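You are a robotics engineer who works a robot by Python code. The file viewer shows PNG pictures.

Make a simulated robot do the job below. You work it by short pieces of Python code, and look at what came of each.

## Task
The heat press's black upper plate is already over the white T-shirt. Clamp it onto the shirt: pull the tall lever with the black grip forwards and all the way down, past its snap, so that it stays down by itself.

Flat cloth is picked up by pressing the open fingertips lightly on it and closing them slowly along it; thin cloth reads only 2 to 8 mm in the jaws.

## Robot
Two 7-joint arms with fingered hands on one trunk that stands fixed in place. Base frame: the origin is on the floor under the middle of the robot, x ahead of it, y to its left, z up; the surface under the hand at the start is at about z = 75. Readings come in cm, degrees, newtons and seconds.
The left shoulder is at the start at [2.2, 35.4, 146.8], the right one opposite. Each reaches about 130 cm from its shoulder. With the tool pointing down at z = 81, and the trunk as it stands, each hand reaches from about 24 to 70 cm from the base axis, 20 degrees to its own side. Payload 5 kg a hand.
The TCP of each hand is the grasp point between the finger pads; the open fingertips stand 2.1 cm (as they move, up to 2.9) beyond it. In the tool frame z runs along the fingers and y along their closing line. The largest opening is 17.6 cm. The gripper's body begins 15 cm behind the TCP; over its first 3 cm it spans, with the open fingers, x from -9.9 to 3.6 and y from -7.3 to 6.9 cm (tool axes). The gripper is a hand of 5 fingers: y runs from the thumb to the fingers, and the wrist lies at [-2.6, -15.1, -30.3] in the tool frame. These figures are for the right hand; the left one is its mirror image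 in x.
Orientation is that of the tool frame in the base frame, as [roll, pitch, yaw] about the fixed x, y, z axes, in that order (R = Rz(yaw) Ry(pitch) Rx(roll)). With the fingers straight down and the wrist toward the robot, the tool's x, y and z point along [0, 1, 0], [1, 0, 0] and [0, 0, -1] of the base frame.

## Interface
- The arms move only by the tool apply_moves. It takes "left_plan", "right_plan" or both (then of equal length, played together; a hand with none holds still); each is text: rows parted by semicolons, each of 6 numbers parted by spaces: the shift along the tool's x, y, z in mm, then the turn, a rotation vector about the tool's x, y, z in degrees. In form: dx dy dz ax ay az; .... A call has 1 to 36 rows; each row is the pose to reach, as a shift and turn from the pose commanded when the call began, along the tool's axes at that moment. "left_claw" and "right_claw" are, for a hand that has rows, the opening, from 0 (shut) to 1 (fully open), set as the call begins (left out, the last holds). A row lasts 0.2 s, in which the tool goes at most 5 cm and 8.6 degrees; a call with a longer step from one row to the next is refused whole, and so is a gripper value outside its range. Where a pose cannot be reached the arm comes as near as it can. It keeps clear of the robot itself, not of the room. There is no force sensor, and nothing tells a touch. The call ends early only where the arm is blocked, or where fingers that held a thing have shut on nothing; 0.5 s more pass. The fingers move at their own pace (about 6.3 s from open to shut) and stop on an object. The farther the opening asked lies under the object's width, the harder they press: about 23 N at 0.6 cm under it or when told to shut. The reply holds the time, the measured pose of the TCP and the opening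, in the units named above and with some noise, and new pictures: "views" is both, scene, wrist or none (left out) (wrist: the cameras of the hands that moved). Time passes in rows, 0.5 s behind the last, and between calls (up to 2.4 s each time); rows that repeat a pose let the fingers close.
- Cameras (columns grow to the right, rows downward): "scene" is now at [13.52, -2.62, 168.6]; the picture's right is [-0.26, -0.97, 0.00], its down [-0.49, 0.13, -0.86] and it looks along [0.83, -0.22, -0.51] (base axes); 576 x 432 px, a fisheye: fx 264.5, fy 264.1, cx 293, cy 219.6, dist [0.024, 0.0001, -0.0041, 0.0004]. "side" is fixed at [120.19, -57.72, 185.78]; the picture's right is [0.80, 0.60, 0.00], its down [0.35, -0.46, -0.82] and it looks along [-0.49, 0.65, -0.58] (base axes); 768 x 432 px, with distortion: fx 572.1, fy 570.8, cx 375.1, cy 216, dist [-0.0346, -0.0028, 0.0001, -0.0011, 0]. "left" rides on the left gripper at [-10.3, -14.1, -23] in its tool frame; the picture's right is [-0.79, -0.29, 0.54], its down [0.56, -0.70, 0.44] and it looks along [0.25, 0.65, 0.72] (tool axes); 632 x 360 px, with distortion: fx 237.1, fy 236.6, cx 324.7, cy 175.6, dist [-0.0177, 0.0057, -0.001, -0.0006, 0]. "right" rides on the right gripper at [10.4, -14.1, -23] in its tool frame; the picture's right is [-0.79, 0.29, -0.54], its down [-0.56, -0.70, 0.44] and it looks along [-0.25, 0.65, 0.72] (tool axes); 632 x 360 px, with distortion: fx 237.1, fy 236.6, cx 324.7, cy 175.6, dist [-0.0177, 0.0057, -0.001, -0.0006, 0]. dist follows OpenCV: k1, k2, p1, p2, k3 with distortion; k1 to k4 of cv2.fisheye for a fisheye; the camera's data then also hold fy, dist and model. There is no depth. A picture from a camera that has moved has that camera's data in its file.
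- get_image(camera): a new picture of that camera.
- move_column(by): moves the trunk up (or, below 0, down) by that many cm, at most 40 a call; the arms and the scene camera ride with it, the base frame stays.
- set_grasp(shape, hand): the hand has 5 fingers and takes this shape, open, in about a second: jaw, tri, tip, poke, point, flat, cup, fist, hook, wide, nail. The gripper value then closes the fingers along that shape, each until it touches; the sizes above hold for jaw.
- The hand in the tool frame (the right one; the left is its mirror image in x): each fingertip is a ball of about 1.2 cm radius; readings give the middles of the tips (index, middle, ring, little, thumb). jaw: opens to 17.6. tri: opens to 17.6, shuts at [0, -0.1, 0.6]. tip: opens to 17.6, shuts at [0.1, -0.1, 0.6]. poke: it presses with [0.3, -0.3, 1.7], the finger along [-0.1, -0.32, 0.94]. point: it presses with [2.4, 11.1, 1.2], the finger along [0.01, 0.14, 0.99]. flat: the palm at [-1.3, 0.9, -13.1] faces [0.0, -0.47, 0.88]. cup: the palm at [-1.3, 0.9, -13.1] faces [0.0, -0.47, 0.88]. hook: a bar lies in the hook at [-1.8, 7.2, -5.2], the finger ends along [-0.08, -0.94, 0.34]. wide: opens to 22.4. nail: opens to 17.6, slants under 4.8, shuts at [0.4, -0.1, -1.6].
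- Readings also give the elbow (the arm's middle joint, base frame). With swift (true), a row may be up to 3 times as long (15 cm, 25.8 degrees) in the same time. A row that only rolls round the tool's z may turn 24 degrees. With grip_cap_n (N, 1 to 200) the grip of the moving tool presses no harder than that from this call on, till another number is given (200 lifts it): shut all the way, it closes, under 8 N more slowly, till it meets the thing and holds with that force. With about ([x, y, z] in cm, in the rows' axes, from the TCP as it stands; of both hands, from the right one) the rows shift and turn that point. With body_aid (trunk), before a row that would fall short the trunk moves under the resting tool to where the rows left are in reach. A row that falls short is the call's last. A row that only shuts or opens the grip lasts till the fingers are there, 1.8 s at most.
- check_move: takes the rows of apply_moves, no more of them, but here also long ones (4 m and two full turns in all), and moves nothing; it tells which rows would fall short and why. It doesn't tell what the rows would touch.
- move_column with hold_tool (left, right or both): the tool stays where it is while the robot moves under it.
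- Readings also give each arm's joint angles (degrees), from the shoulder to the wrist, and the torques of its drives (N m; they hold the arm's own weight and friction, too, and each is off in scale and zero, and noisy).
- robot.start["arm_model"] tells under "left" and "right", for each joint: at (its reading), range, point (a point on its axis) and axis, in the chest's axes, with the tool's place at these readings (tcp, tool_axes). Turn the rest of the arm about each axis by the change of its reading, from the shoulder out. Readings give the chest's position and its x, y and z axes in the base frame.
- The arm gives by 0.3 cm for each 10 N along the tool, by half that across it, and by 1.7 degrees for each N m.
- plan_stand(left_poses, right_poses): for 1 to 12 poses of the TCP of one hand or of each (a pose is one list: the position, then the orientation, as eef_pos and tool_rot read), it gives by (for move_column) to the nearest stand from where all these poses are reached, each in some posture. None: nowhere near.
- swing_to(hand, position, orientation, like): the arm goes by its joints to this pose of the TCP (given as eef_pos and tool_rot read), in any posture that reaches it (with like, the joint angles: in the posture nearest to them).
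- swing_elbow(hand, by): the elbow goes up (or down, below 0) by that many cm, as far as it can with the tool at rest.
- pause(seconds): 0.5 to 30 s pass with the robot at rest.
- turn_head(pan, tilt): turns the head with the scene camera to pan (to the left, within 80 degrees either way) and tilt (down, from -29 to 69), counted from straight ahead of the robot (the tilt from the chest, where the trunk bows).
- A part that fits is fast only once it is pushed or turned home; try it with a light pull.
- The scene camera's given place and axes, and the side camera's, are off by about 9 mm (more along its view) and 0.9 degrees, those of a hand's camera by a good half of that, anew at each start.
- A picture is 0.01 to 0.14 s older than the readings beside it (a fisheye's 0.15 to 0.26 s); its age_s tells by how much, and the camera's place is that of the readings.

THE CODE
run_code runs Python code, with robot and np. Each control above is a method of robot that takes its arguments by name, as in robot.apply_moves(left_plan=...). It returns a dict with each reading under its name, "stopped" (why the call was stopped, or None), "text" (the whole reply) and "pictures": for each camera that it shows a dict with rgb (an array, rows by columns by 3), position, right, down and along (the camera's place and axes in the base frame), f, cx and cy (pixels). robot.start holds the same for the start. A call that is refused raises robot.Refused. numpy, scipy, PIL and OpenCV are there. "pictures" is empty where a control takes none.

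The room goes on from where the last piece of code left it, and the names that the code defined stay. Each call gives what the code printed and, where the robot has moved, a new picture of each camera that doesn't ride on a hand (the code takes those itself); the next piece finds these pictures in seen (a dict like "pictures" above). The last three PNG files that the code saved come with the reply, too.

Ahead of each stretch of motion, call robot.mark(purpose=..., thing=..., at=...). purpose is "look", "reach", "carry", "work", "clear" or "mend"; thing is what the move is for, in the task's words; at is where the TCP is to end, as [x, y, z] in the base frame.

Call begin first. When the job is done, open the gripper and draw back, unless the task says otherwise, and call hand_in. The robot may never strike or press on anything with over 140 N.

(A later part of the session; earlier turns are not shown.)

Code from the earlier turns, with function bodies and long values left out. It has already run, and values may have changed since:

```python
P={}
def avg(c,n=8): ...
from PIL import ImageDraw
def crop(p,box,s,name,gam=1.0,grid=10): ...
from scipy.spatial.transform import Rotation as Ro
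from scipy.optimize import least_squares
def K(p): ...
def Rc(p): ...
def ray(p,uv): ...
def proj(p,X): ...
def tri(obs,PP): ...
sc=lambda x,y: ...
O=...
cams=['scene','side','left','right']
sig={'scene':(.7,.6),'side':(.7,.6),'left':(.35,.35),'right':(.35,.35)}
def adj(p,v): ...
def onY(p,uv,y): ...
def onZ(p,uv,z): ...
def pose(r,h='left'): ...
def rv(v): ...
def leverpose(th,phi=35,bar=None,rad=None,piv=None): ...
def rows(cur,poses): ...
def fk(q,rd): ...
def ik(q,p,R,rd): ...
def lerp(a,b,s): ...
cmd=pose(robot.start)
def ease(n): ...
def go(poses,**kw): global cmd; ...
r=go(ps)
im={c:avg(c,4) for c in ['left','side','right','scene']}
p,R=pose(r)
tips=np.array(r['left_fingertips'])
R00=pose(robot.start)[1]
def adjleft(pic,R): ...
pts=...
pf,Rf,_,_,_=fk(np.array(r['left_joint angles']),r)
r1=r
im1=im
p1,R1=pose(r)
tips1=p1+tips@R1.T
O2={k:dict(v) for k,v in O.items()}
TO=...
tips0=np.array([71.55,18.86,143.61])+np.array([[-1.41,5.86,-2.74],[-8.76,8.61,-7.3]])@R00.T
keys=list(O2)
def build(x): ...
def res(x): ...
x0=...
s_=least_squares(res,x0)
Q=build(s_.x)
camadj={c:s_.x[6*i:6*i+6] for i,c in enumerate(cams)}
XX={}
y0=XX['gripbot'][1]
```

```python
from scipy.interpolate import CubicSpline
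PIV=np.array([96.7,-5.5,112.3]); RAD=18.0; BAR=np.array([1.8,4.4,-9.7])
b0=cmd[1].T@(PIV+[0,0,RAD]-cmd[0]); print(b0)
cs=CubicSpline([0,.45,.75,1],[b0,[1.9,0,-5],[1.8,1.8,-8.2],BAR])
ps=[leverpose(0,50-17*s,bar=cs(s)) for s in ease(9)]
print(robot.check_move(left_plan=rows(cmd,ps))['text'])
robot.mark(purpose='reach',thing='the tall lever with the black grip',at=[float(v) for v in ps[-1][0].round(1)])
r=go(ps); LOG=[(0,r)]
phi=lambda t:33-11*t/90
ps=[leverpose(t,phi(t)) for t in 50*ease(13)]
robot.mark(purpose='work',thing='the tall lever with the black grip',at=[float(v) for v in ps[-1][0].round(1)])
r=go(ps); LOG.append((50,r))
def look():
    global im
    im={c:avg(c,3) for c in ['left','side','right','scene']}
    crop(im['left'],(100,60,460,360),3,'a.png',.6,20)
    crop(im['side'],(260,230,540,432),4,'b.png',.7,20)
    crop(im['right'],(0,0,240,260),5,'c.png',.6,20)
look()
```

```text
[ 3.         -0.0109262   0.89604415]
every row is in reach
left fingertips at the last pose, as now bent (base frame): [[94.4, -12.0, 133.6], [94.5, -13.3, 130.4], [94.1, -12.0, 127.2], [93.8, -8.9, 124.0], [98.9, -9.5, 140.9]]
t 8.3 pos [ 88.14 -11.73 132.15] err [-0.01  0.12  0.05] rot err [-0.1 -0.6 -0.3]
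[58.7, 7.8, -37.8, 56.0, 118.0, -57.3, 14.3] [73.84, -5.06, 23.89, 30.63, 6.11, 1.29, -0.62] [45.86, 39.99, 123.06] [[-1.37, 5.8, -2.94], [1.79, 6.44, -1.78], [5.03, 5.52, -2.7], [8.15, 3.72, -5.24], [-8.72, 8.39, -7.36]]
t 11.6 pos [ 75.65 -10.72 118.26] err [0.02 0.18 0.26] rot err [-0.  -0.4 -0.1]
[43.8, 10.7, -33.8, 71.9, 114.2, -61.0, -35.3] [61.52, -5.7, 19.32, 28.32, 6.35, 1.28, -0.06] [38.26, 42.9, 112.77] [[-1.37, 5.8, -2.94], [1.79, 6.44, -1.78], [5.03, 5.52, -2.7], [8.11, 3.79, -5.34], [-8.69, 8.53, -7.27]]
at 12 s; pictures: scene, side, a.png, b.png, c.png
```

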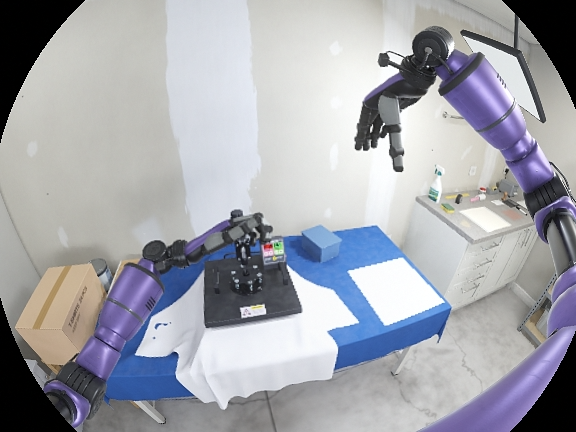

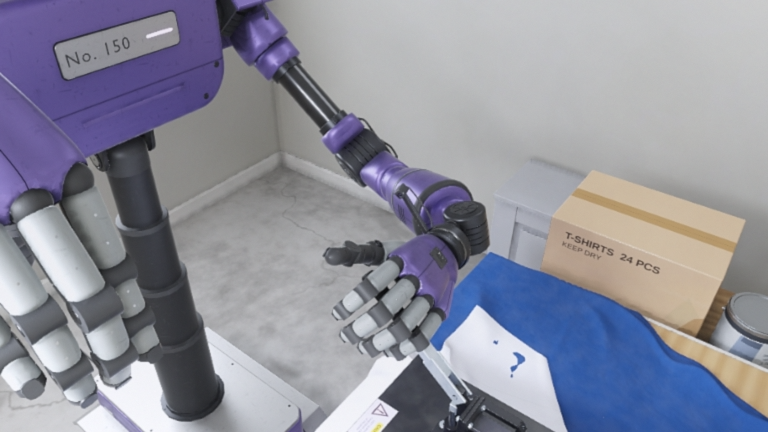

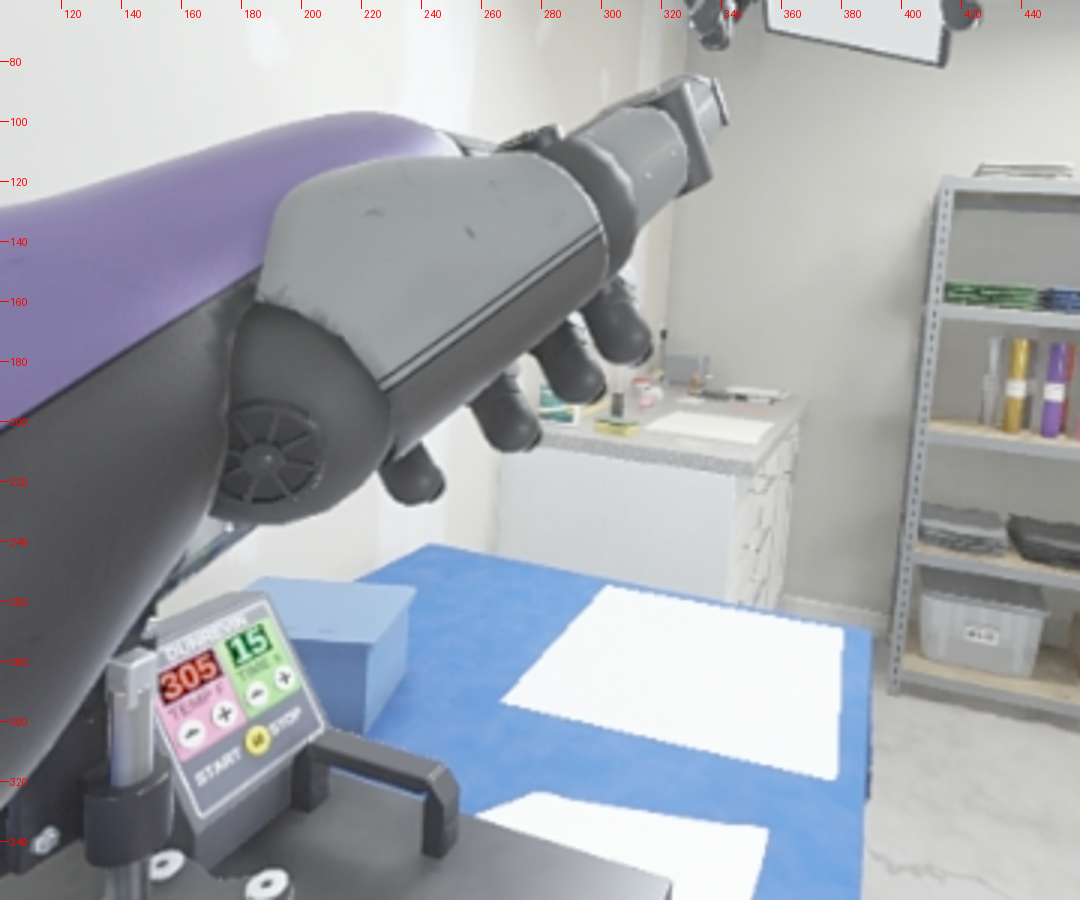

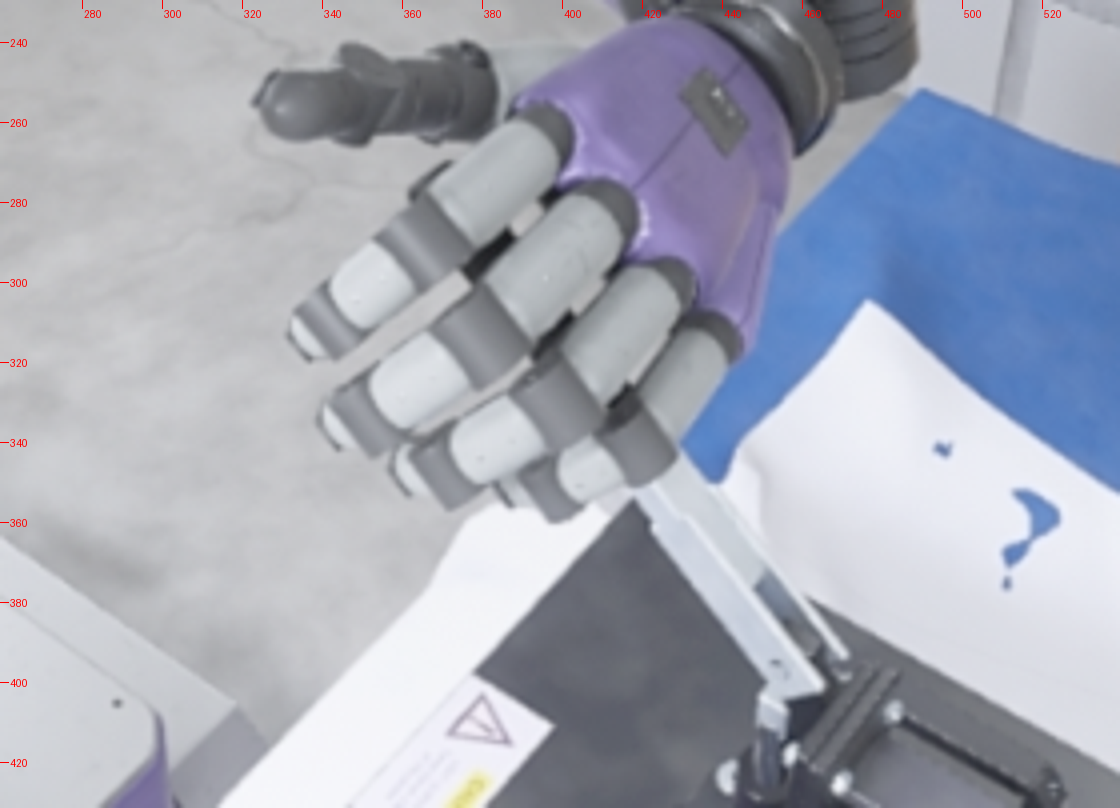

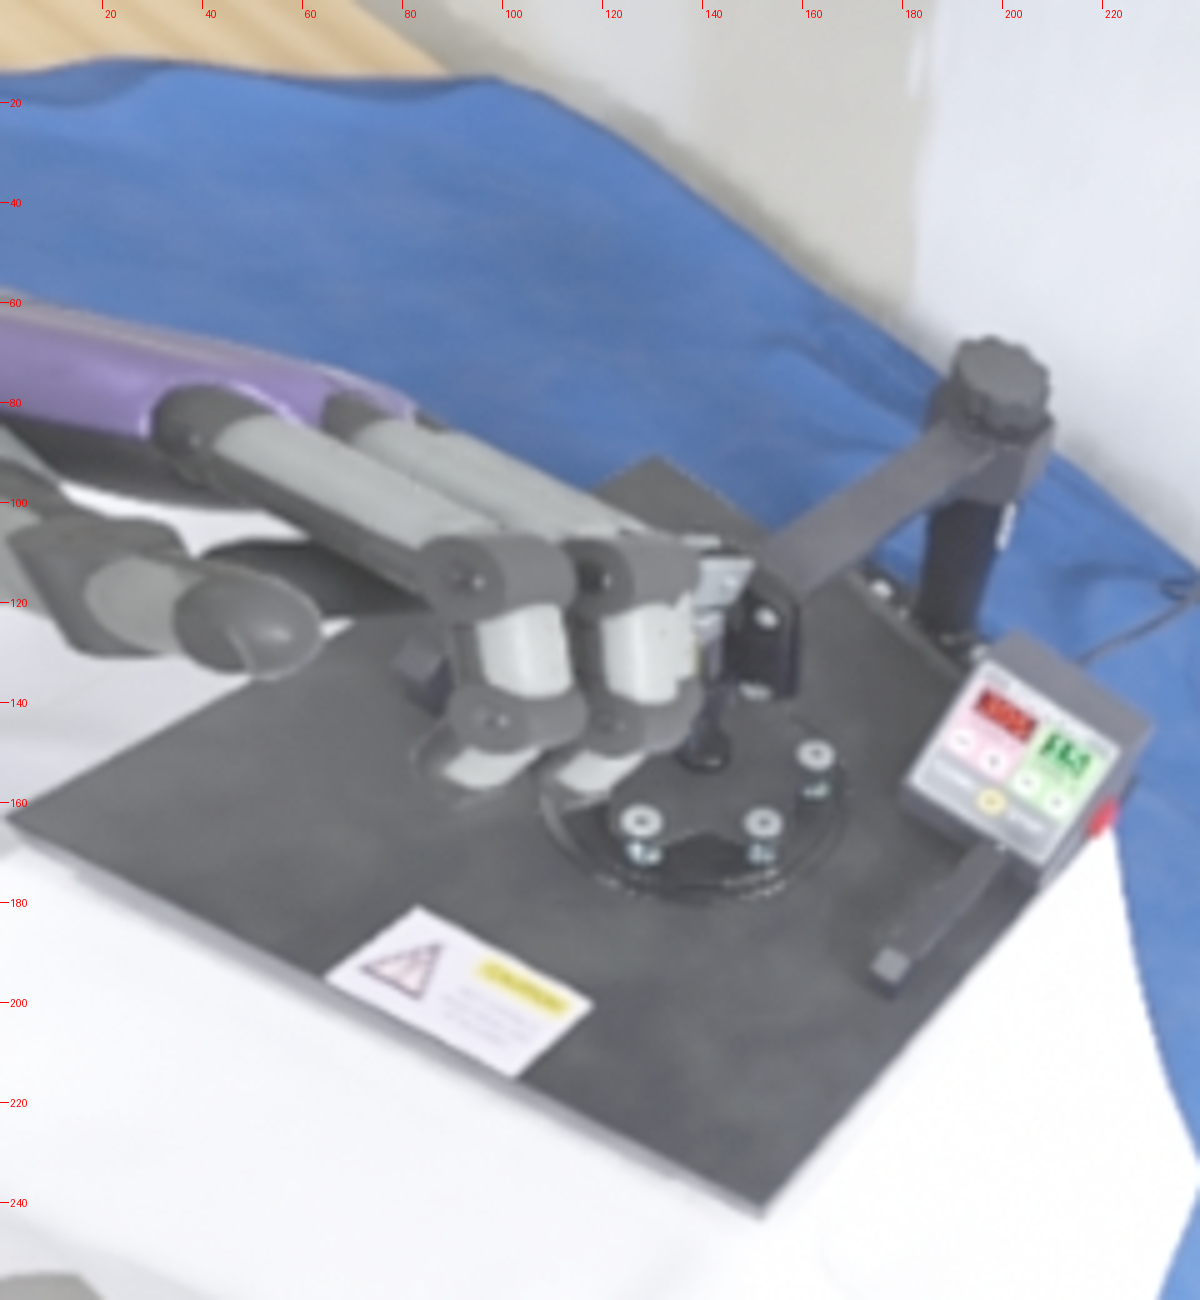

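```python
def arc(t0,t1,n):
    ps=[leverpose(t,phi(t)) for t in t0+(t1-t0)*ease(n)]
    robot.mark(purpose='work',thing='the tall lever with the black grip',at=[float(v) for v in ps[-1][0].round(1)])
    r=go(ps); LOG.append((t1,r)); return r
def overlay(ths,name='b.png'):
    box=(260,290,500,432);s=5
    I=crop(im['side'],box,s,None,.7,20);d=ImageDraw.Draw(I)
    for t in ths:
        u=proj(Q['side'],[PIV+[0,-1.2,0]+rv([0,-t,0])@[0,0,k] for k in (0,8)])
        u=(u+.5-box[:2])*s; d.line([tuple(u[0]),tuple(u[1])],fill='red'); d.text(tuple(u[1]),str(t),fill='yellow')
    I.save(name)
r=arc(50,76,8); look(); overlay([60,70,80,90])
```

```text
t 13.6 pos [ 75.33 -10.3  108.54] err [0.13 0.09 0.63] rot err [ 0.2 -0.2 -0.3]
[40.1, 9.7, -32.5, 70.2, 110.5, -64.7, -64.4] [54.06, -6.82, 12.73, 25.89, 4.89, -0.29, 0.27] [36.47, 41.89, 110.74] [[-1.37, 5.8, -2.94], [1.79, 6.44, -1.78], [5.03, 5.52, -2.7], [8.21, 3.8, -5.24], [-8.74, 8.45, -7.33]]
at 14 s; pictures: scene, side, a.png, c.png, b.png
```

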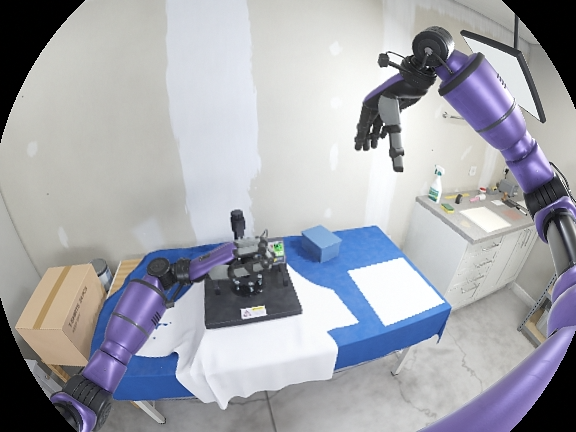

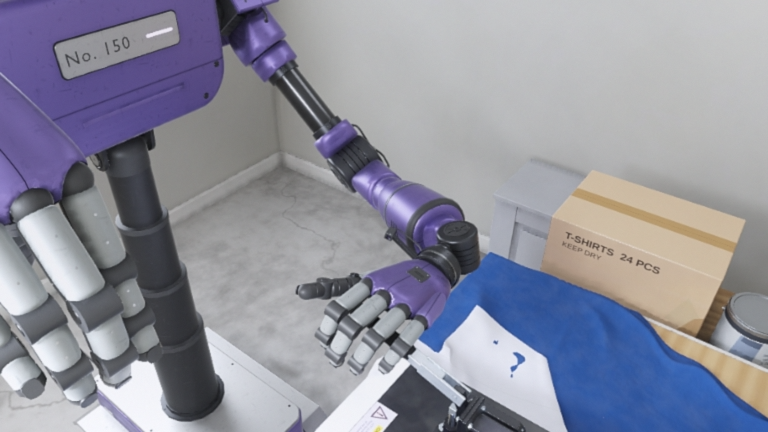

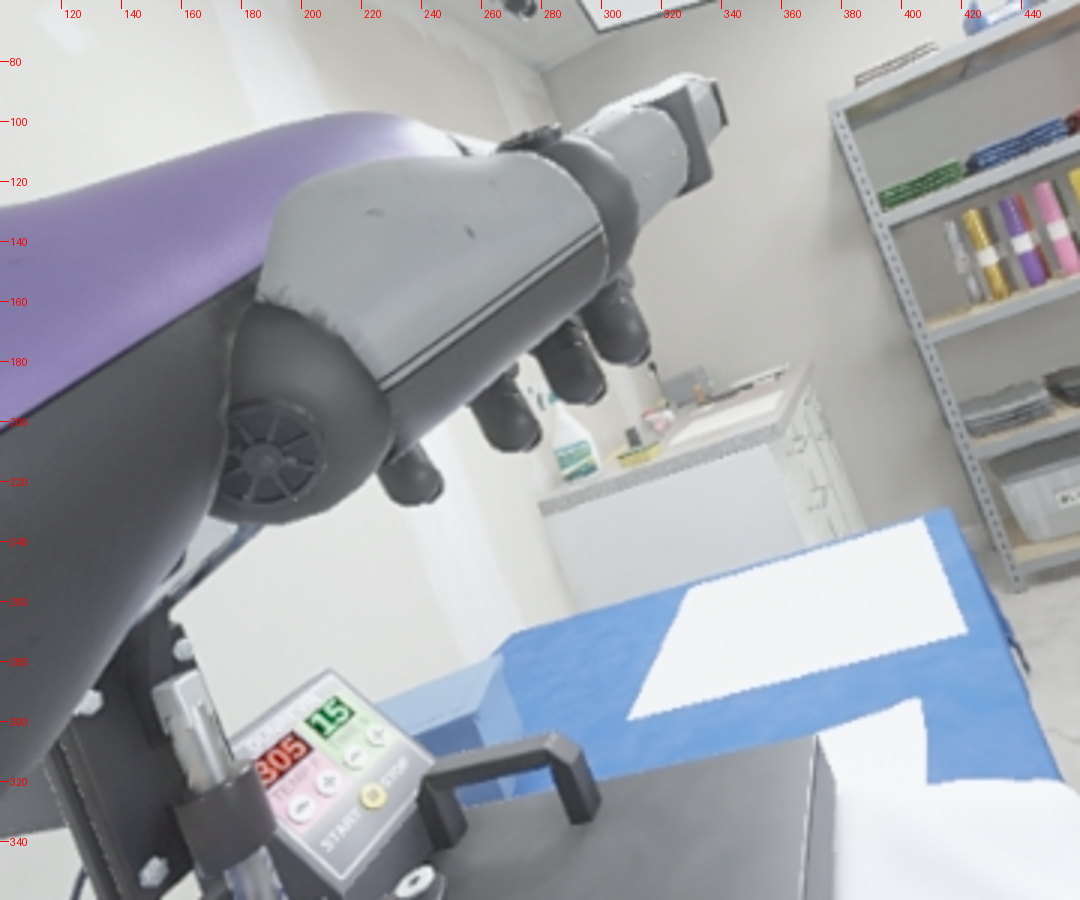

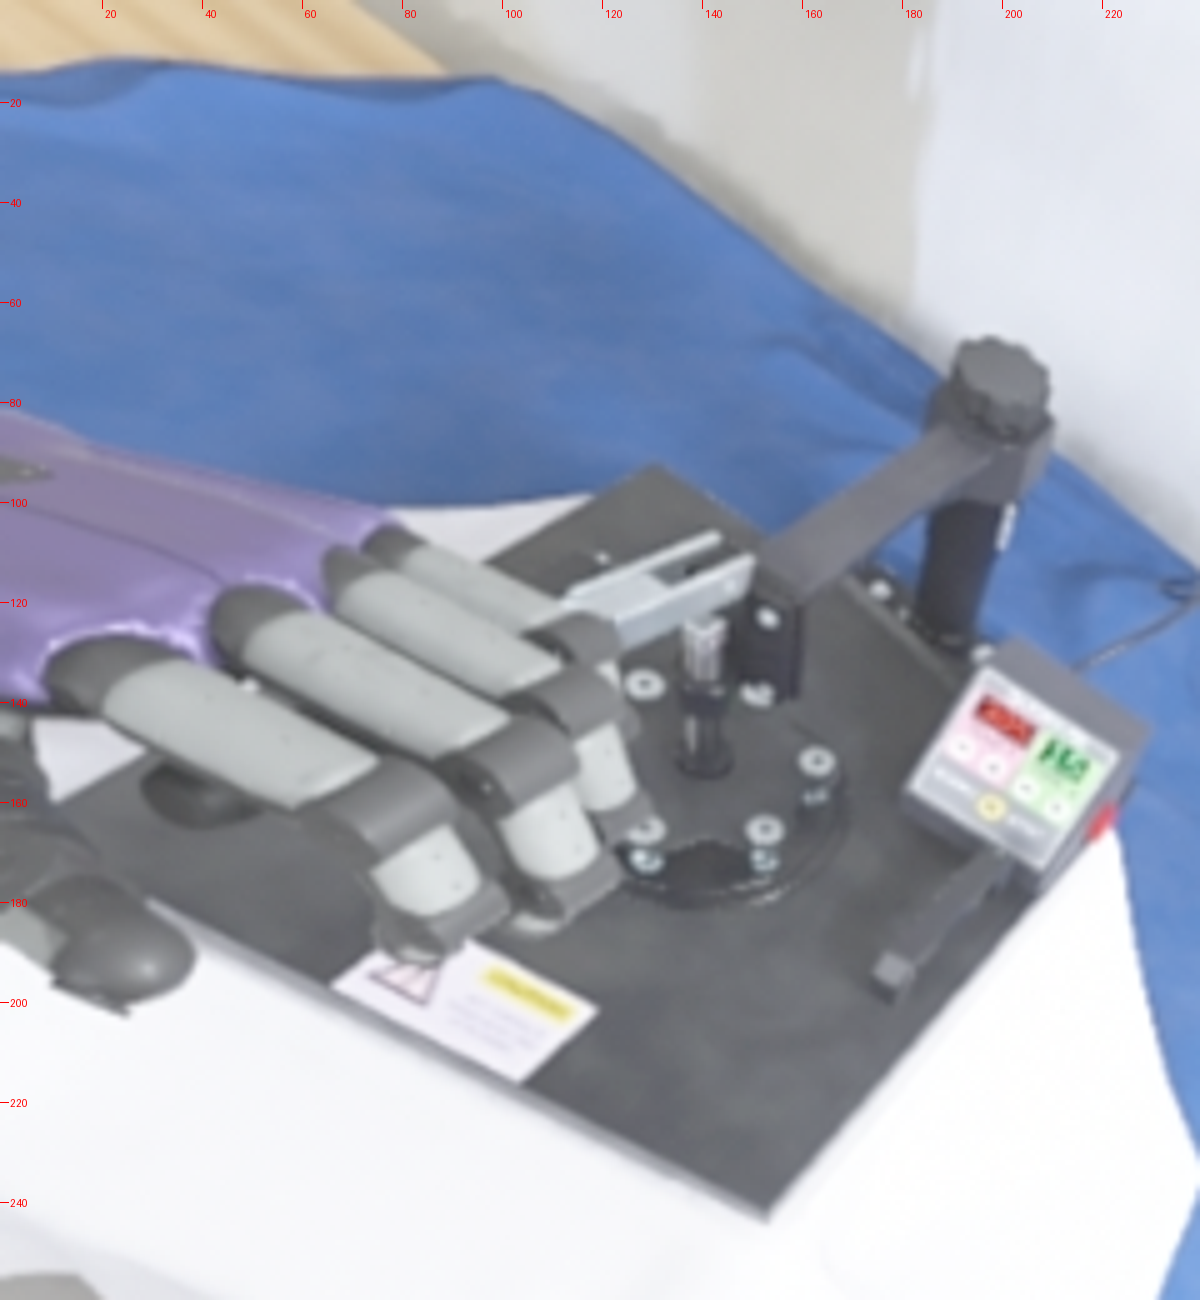

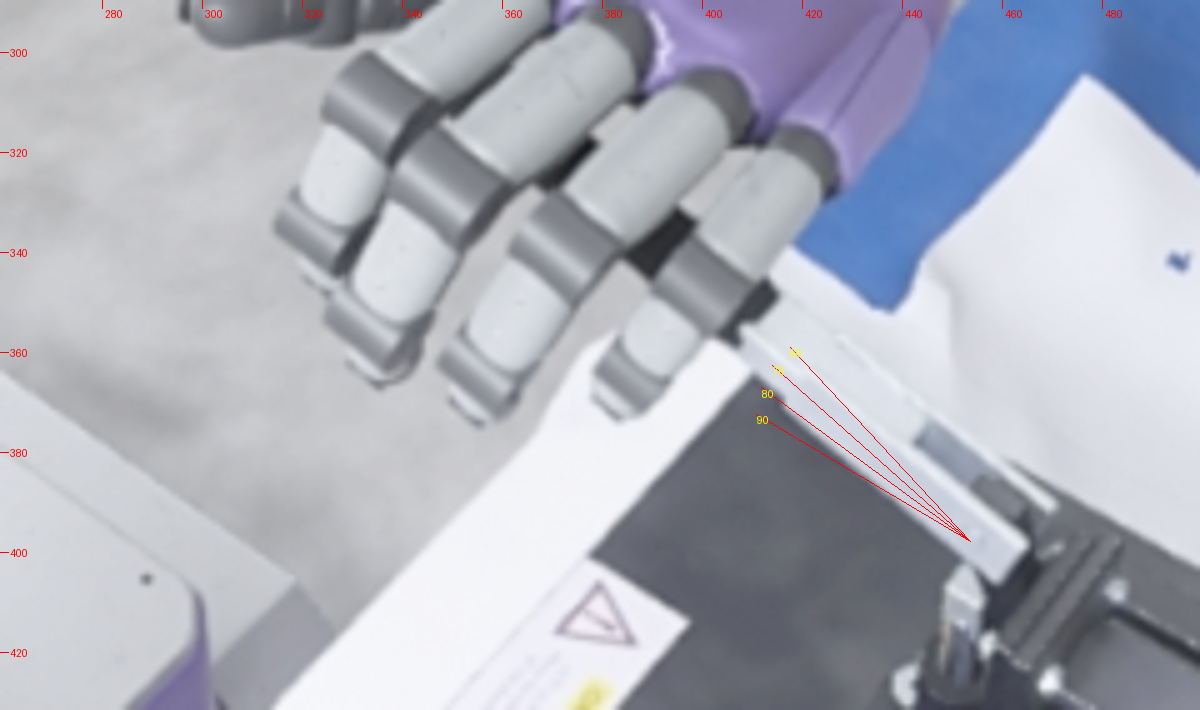

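```python
r=arc(76,87,5); look(); overlay([70,80,90,100])
def greg(rd):
    pp,RR,J,pt,ax=fk(np.array(rd['left_joint angles']),rd)
    cs_=[(3,pt[3]),(5,pt[5]),(7,pp+RR@[1,-4,-17])]
    A=np.zeros((7,3))
    for k,(n,c) in enumerate(cs_):
        for i in range(n): A[i,k]=np.cross(ax[i],(c-pt[i])/100)[2]*9.81
    return A
free=[robot.start,r1]
m=np.linalg.lstsq(np.vstack([greg(x) for x in free]),np.concatenate([x['left_joint torques'] for x in free]),rcond=None)[0]; print(m)
def force(rd):
    pp,RR,J,pt,ax=fk(np.array(rd['left_joint angles']),rd)
    Jb=np.cross(ax,pp+RR@BAR-pt)/100; e=greg(rd)@m-np.array(rd['left_joint torques']); w=np.array([.3,.3,.4,.4,1,1,1])
    return np.linalg.lstsq(Jb*w[:,None],e*w,rcond=None)[0].round(1),e.round(1)
for x in free: print(force(x))
for t,x in LOG: print(t,force(x))
```

```text
t 15.0 pos [ 76.31  -9.83 104.78] err [-0.12  0.33  1.01] rot err [ 0.9  0.4 -0.4]
[39.4, 9.0, -32.0, 68.0, 108.4, -65.9, -76.4] [51.14, -5.34, 13.46, 25.56, 5.92, 0.86, 0.72] [36.01, 41.38, 110.31] [[-1.4, 5.68, -2.89], [1.79, 6.44, -1.78], [5.03, 5.52, -2.7], [8.12, 3.75, -5.33], [-8.65, 8.51, -7.19]]
[4.16651345 2.69408934 4.14481052]
(array([-2.3, -1.1, -2.5]), array([-0.5, -3.7, -0.6, -2.4,  1.8, -0.4, -0.2]))
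(array([ 2.5, -4.1, -0.1]), array([ 0.6, -4.9,  0.5, -1.5,  0.2, -0.6,  0.4]))
0 (array([ 5.8, -5. , -1.2]), array([ 2.9, -2.3, -1.6, -3.3, -0.6,  0.6,  0.3]))
50 (array([ 4. , -4.3,  2.5]), array([ 4.8, -3.4,  1.5, -0. , -0.3,  0.6,  0.4]))
76 (array([ 5.7, -1.2,  9.5]), array([10.1, -3.1,  6.2,  3.3,  1.6,  1.8,  0.3]))
87 (array([ 3.1, -2.5,  8.9]), array([12.9, -4.8,  4.7,  3.9,  0.6,  0.4, -0.1]))
at 15 s; pictures: scene, side, a.png, c.png, b.png
```

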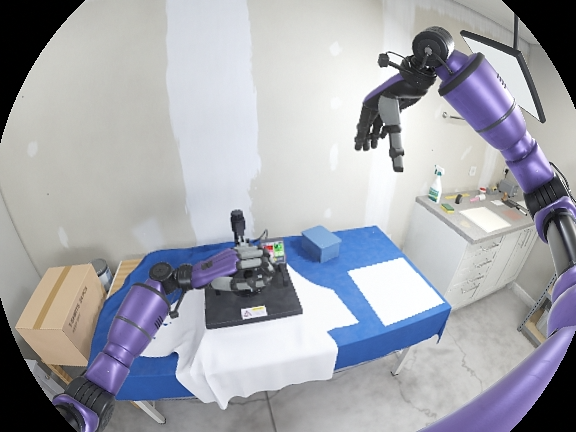

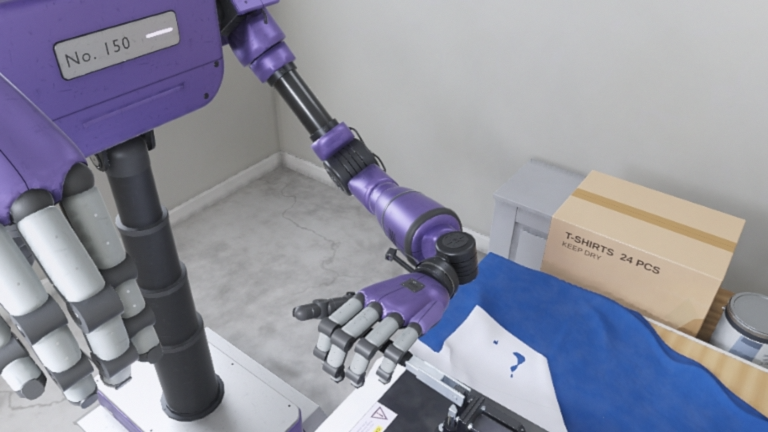

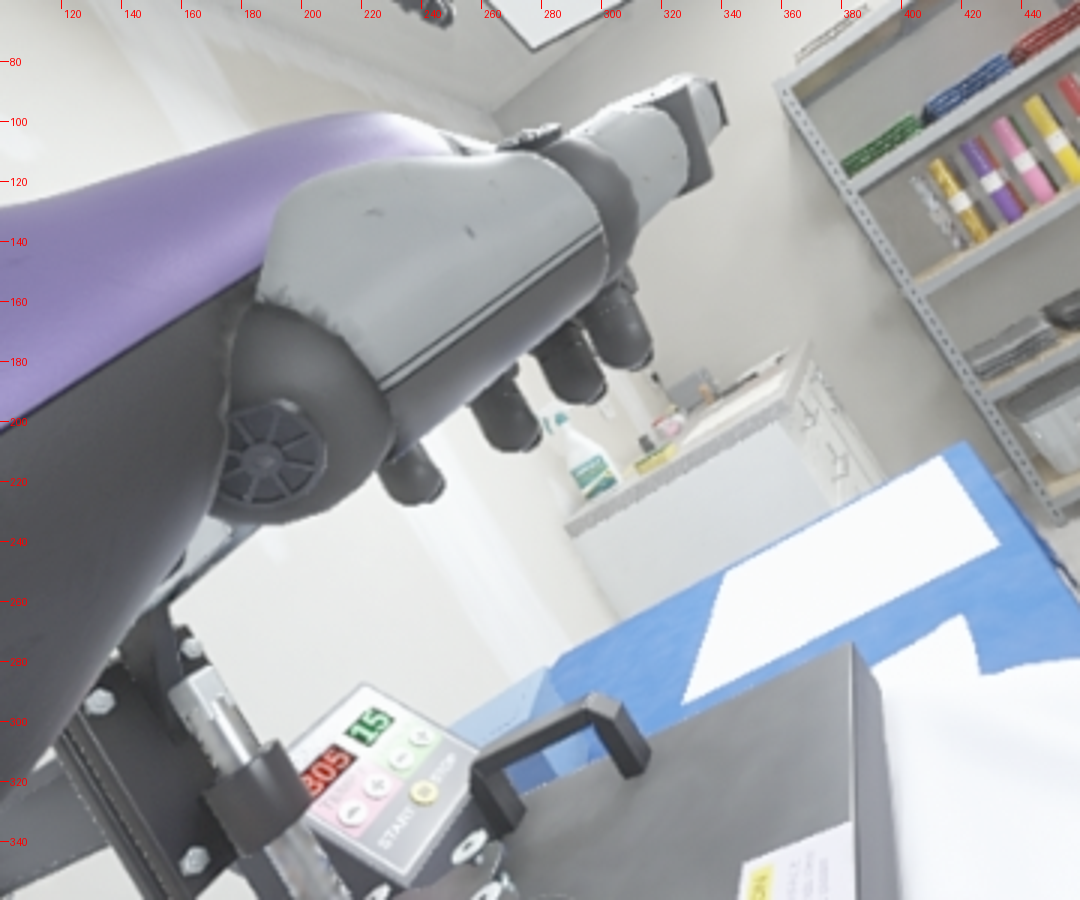

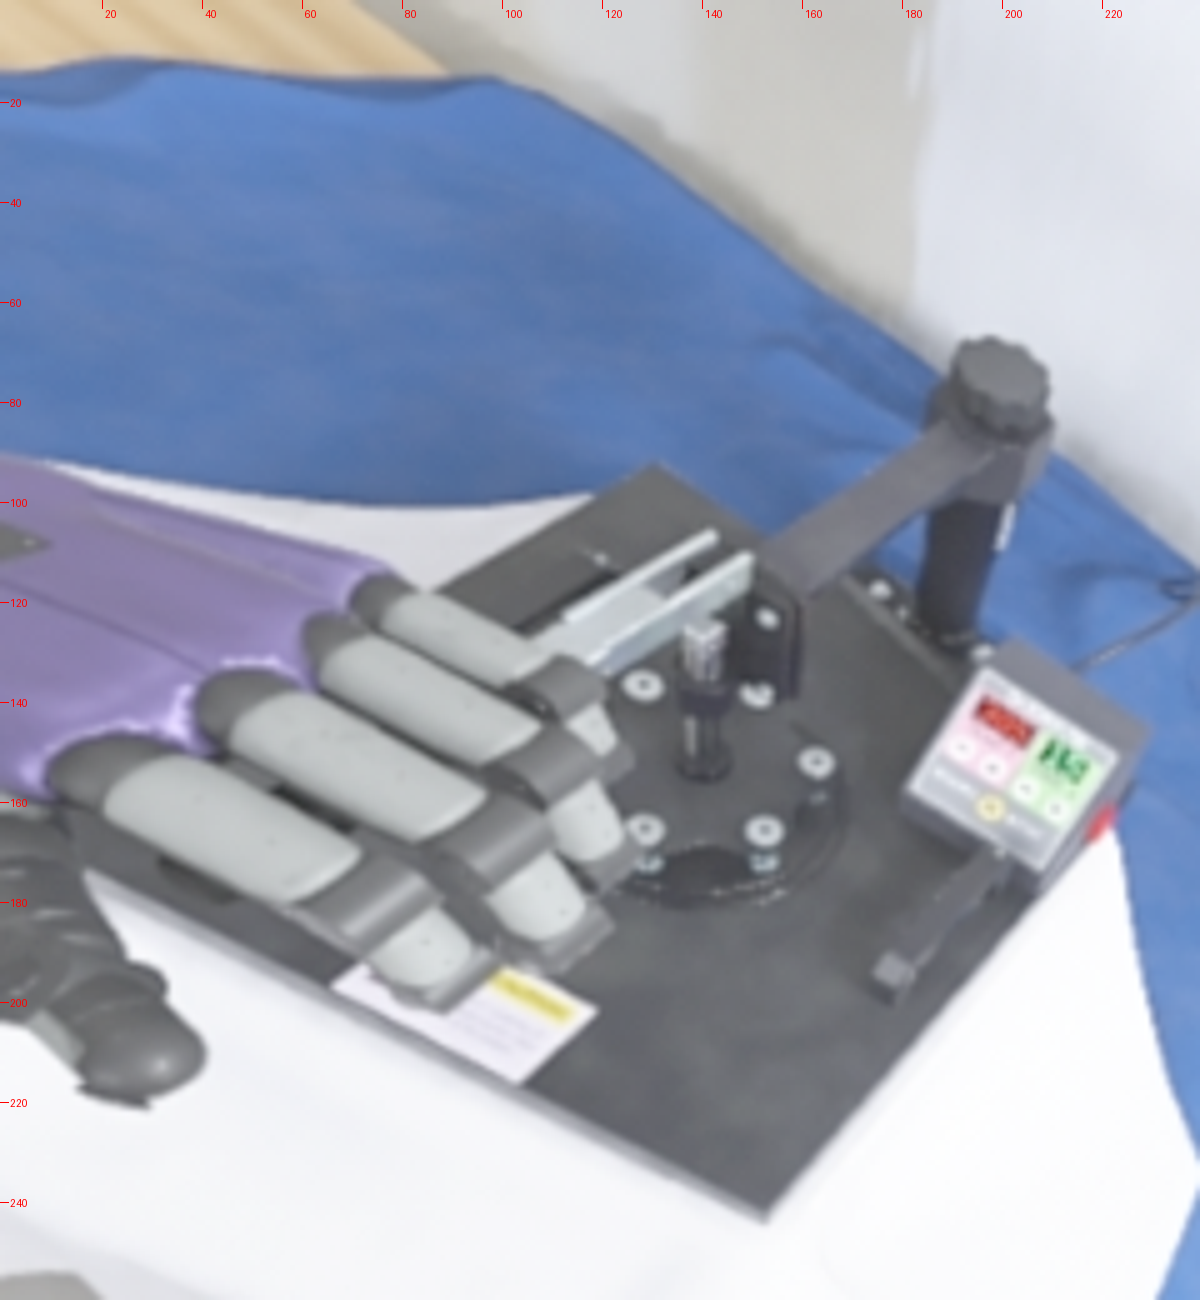

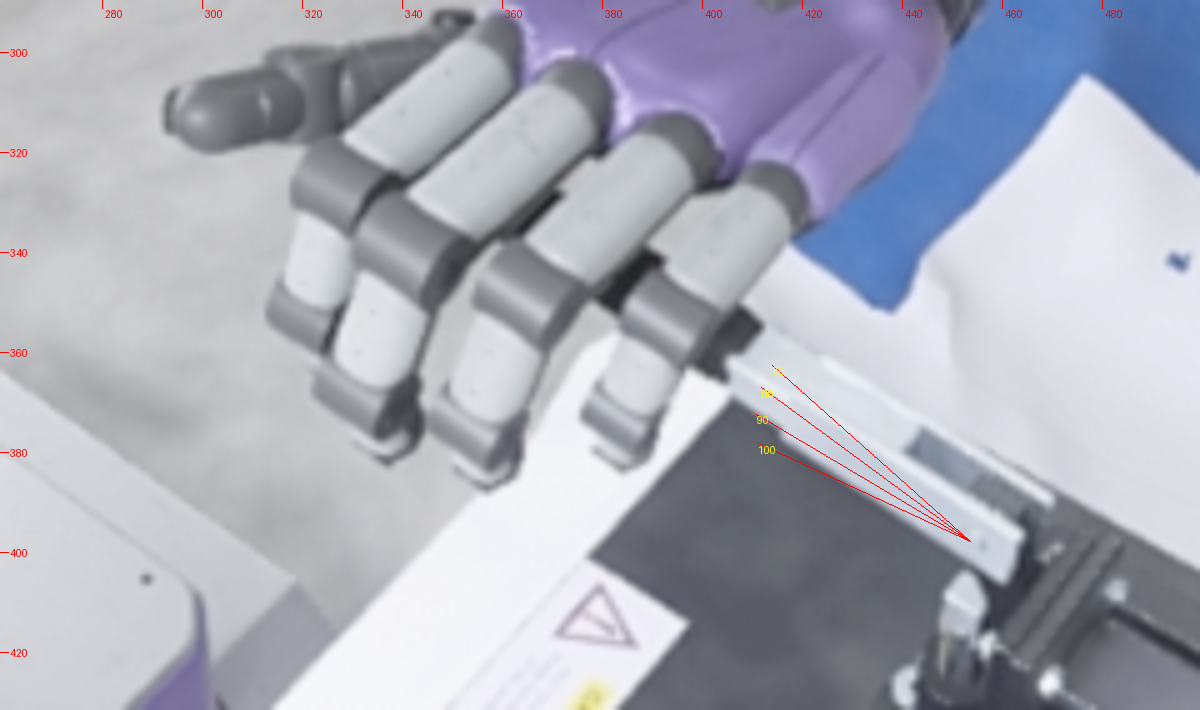

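```python
r=arc(87,99,6); look(); overlay([80,90,100,110]); print(force(r))
```

```text
STOPPED time: 16.9
left_eef_pos: [78.22, -9.65, 104.2]
left_tool_rot: [133.5, -3.9, -0.6]
left_opening: 3.99
left_shape: hook
left_fingertips: [[-1.36, 5.24, -2.77], [1.79, 6.44, -1.78], [5.03, 5.52, -2.7], [8.21, 3.64, -5.35], [-8.72, 8.38, -7.29]]
left_joint angles: [41.0, 9.4, -32.9, 68.1, 106.0, -65.5, -81.3]
left_joint torques: [55.52, -3.12, 14.25, 25.9, 4.52, 0.05, -0.05]
left_elbow: [36.99, 41.46, 111.17]
right_eef_pos: [75.31, -44.42, 149.31]
right_tool_rot: [-179.5, 0.2, 90.0]
right_opening: 17.56
right_shape: jaw
right_fingertips: [[1.06, 10.01, 0.58], [-1.96, 9.95, 0.7], [-4.76, 10.14, -0.09], [-7.45, 9.75, -3.24], [-0.03, -10.11, 0.44]]
right_joint angles: [94.6, 53.3, -53.1, 102.1, -107.2, 102.6, -139.5]
right_joint torques: [51.08, -5.66, 31.19, -3.79, -3.82, -4.62, -0.22]
right_elbow: [34.04, -73.54, 151.33]
left joints allow a turn about the tool's z of: [100.0, -50.0]
trunk travel left (down, up): [-62.6, 17.5]
chest position: [2.32, -0.09, 146.69]
chest axes: [[0.9998, -0.0001, -0.021], [0.0001, 1.0, 0.0006], [0.021, -0.0006, 0.9998]]
head pan, tilt: [-14.9, 29.9]
stopped in row 6 (left hand): the arm was blocked; the commanded pose is now the measured one
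t 16.9 pos [ 78.22  -9.65 104.2 ] err [-0.44  0.27  4.57] rot err [ 2.4  5.1 -0.3]
[41.0, 9.4, -32.9, 68.1, 106.0, -65.5, -81.3] [55.52, -3.12, 14.25, 25.9, 4.52, 0.05, -0.05] [36.99, 41.46, 111.17] [[-1.36, 5.24, -2.77], [1.79, 6.44, -1.78], [5.03, 5.52, -2.7], [8.21, 3.64, -5.35], [-8.72, 8.38, -7.29]]
(array([ 4.7, -4.8,  9.4]), array([ 9.3, -6.7,  4.7,  3.2,  2. ,  1.5,  0.7]))
at 17 s; pictures: scene, side, a.png, c.png, b.png
```

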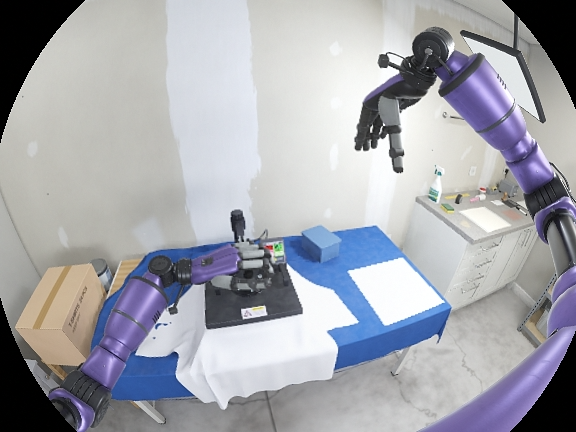

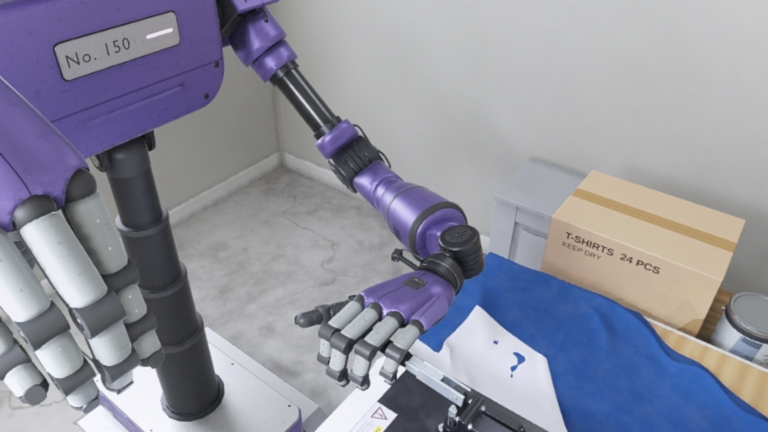

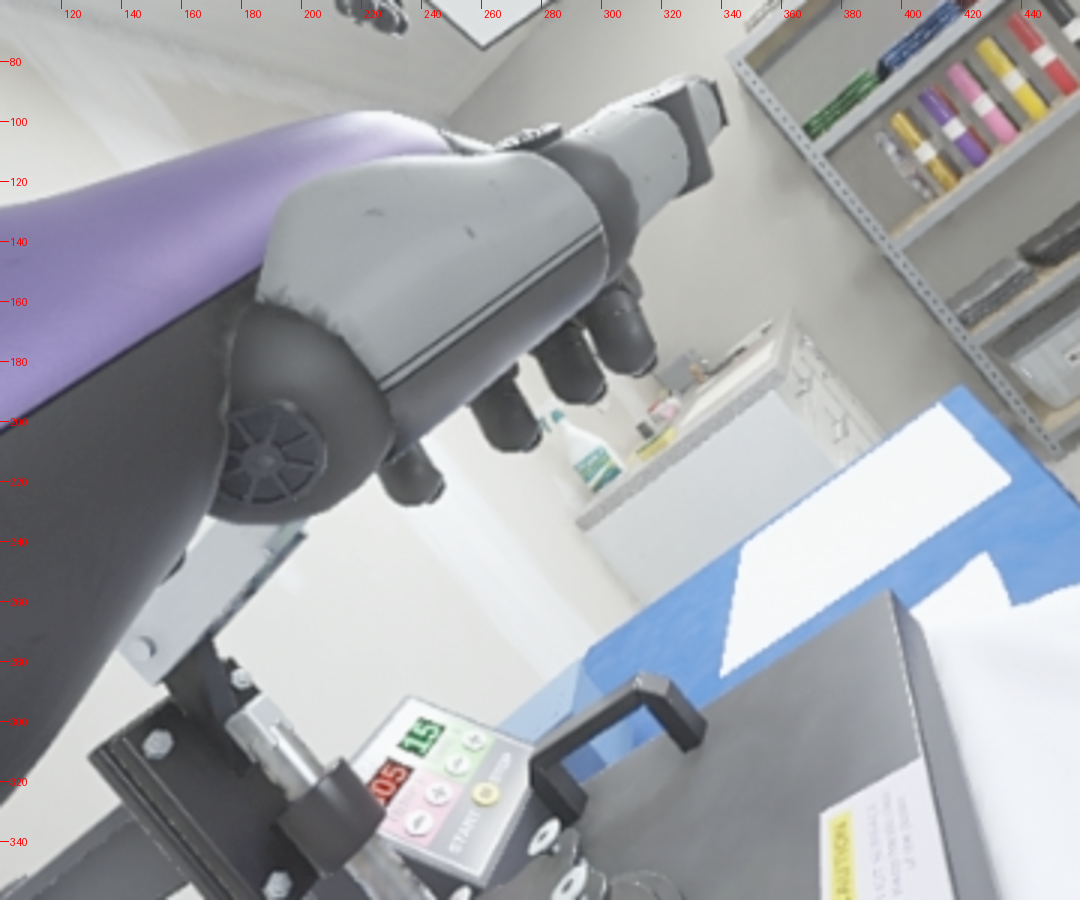

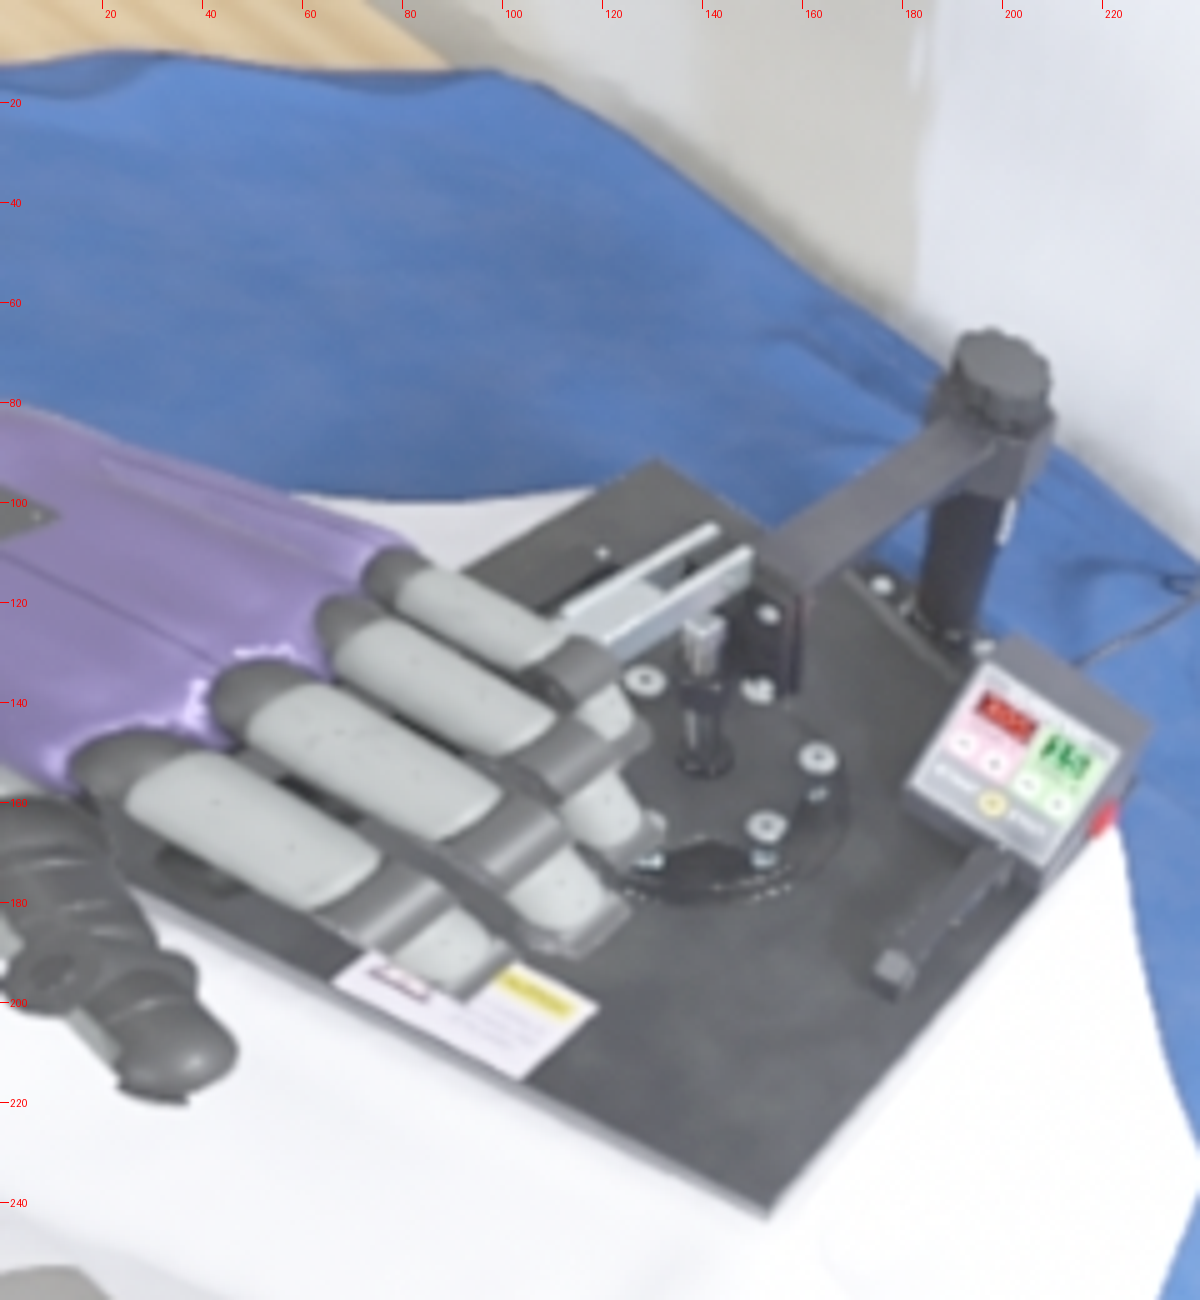

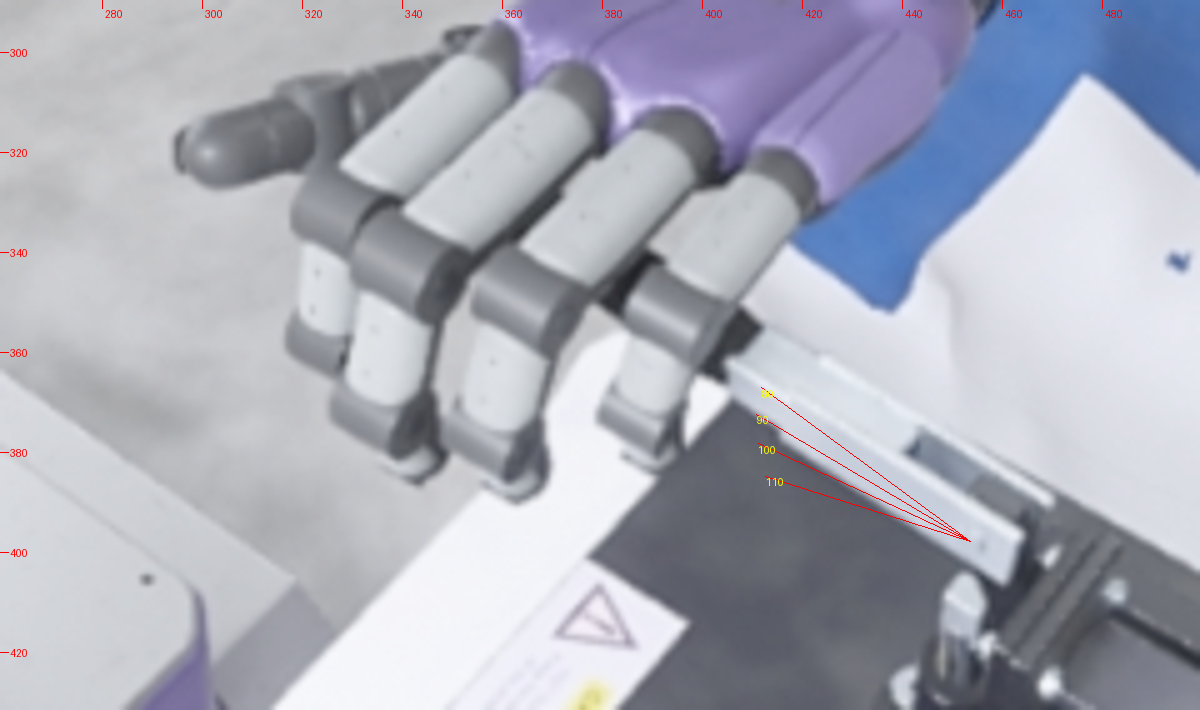

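```python
im_down=im
cmd=pose(r); G=PIV+rv([0,-82,0])@[0,0,RAD]
b0=cmd[1].T@(G-cmd[0]); print(b0)
Rn=cmd[1]; b1=np.array([b0[0]+.2,1.0,-7.3])
ps=[(G-Rn@(b0+(b1-b0)*s),Rn) for s in ease(4)]; print(ps[-1][0]-cmd[0])
robot.mark(purpose='clear',thing='the tall lever with the black grip',at=[float(v) for v in ps[-1][0].round(1)])
r=go(ps); look(); overlay([70,80,90]); print(force(r))
```

```text
[  1.33157449   4.78344934 -10.26965225]
[-0.52992033 -0.4447202   4.7638988 ]
t 18.2 pos [ 77.57  -9.99 108.43] err [-0.12  0.1  -0.53] rot err [-1.  -1.2  0.1]
[41.2, 10.4, -33.1, 72.9, 106.0, -64.0, -78.1] [61.87, -5.4, 18.97, 29.7, 7.23, 2.81, 0.91] [36.69, 42.59, 111.53] [[-1.45, 5.79, -2.88], [1.79, 6.44, -1.78], [5.03, 5.52, -2.7], [8.21, 3.64, -5.35], [-8.72, 8.38, -7.29]]
(array([ 0.4, -2.9, -0.4]), array([ 2.4, -4.3,  0.9, -1.2, -0.9, -0.7, -0.2]))
at 18 s; pictures: scene, side, a.png, c.png, b.png
```

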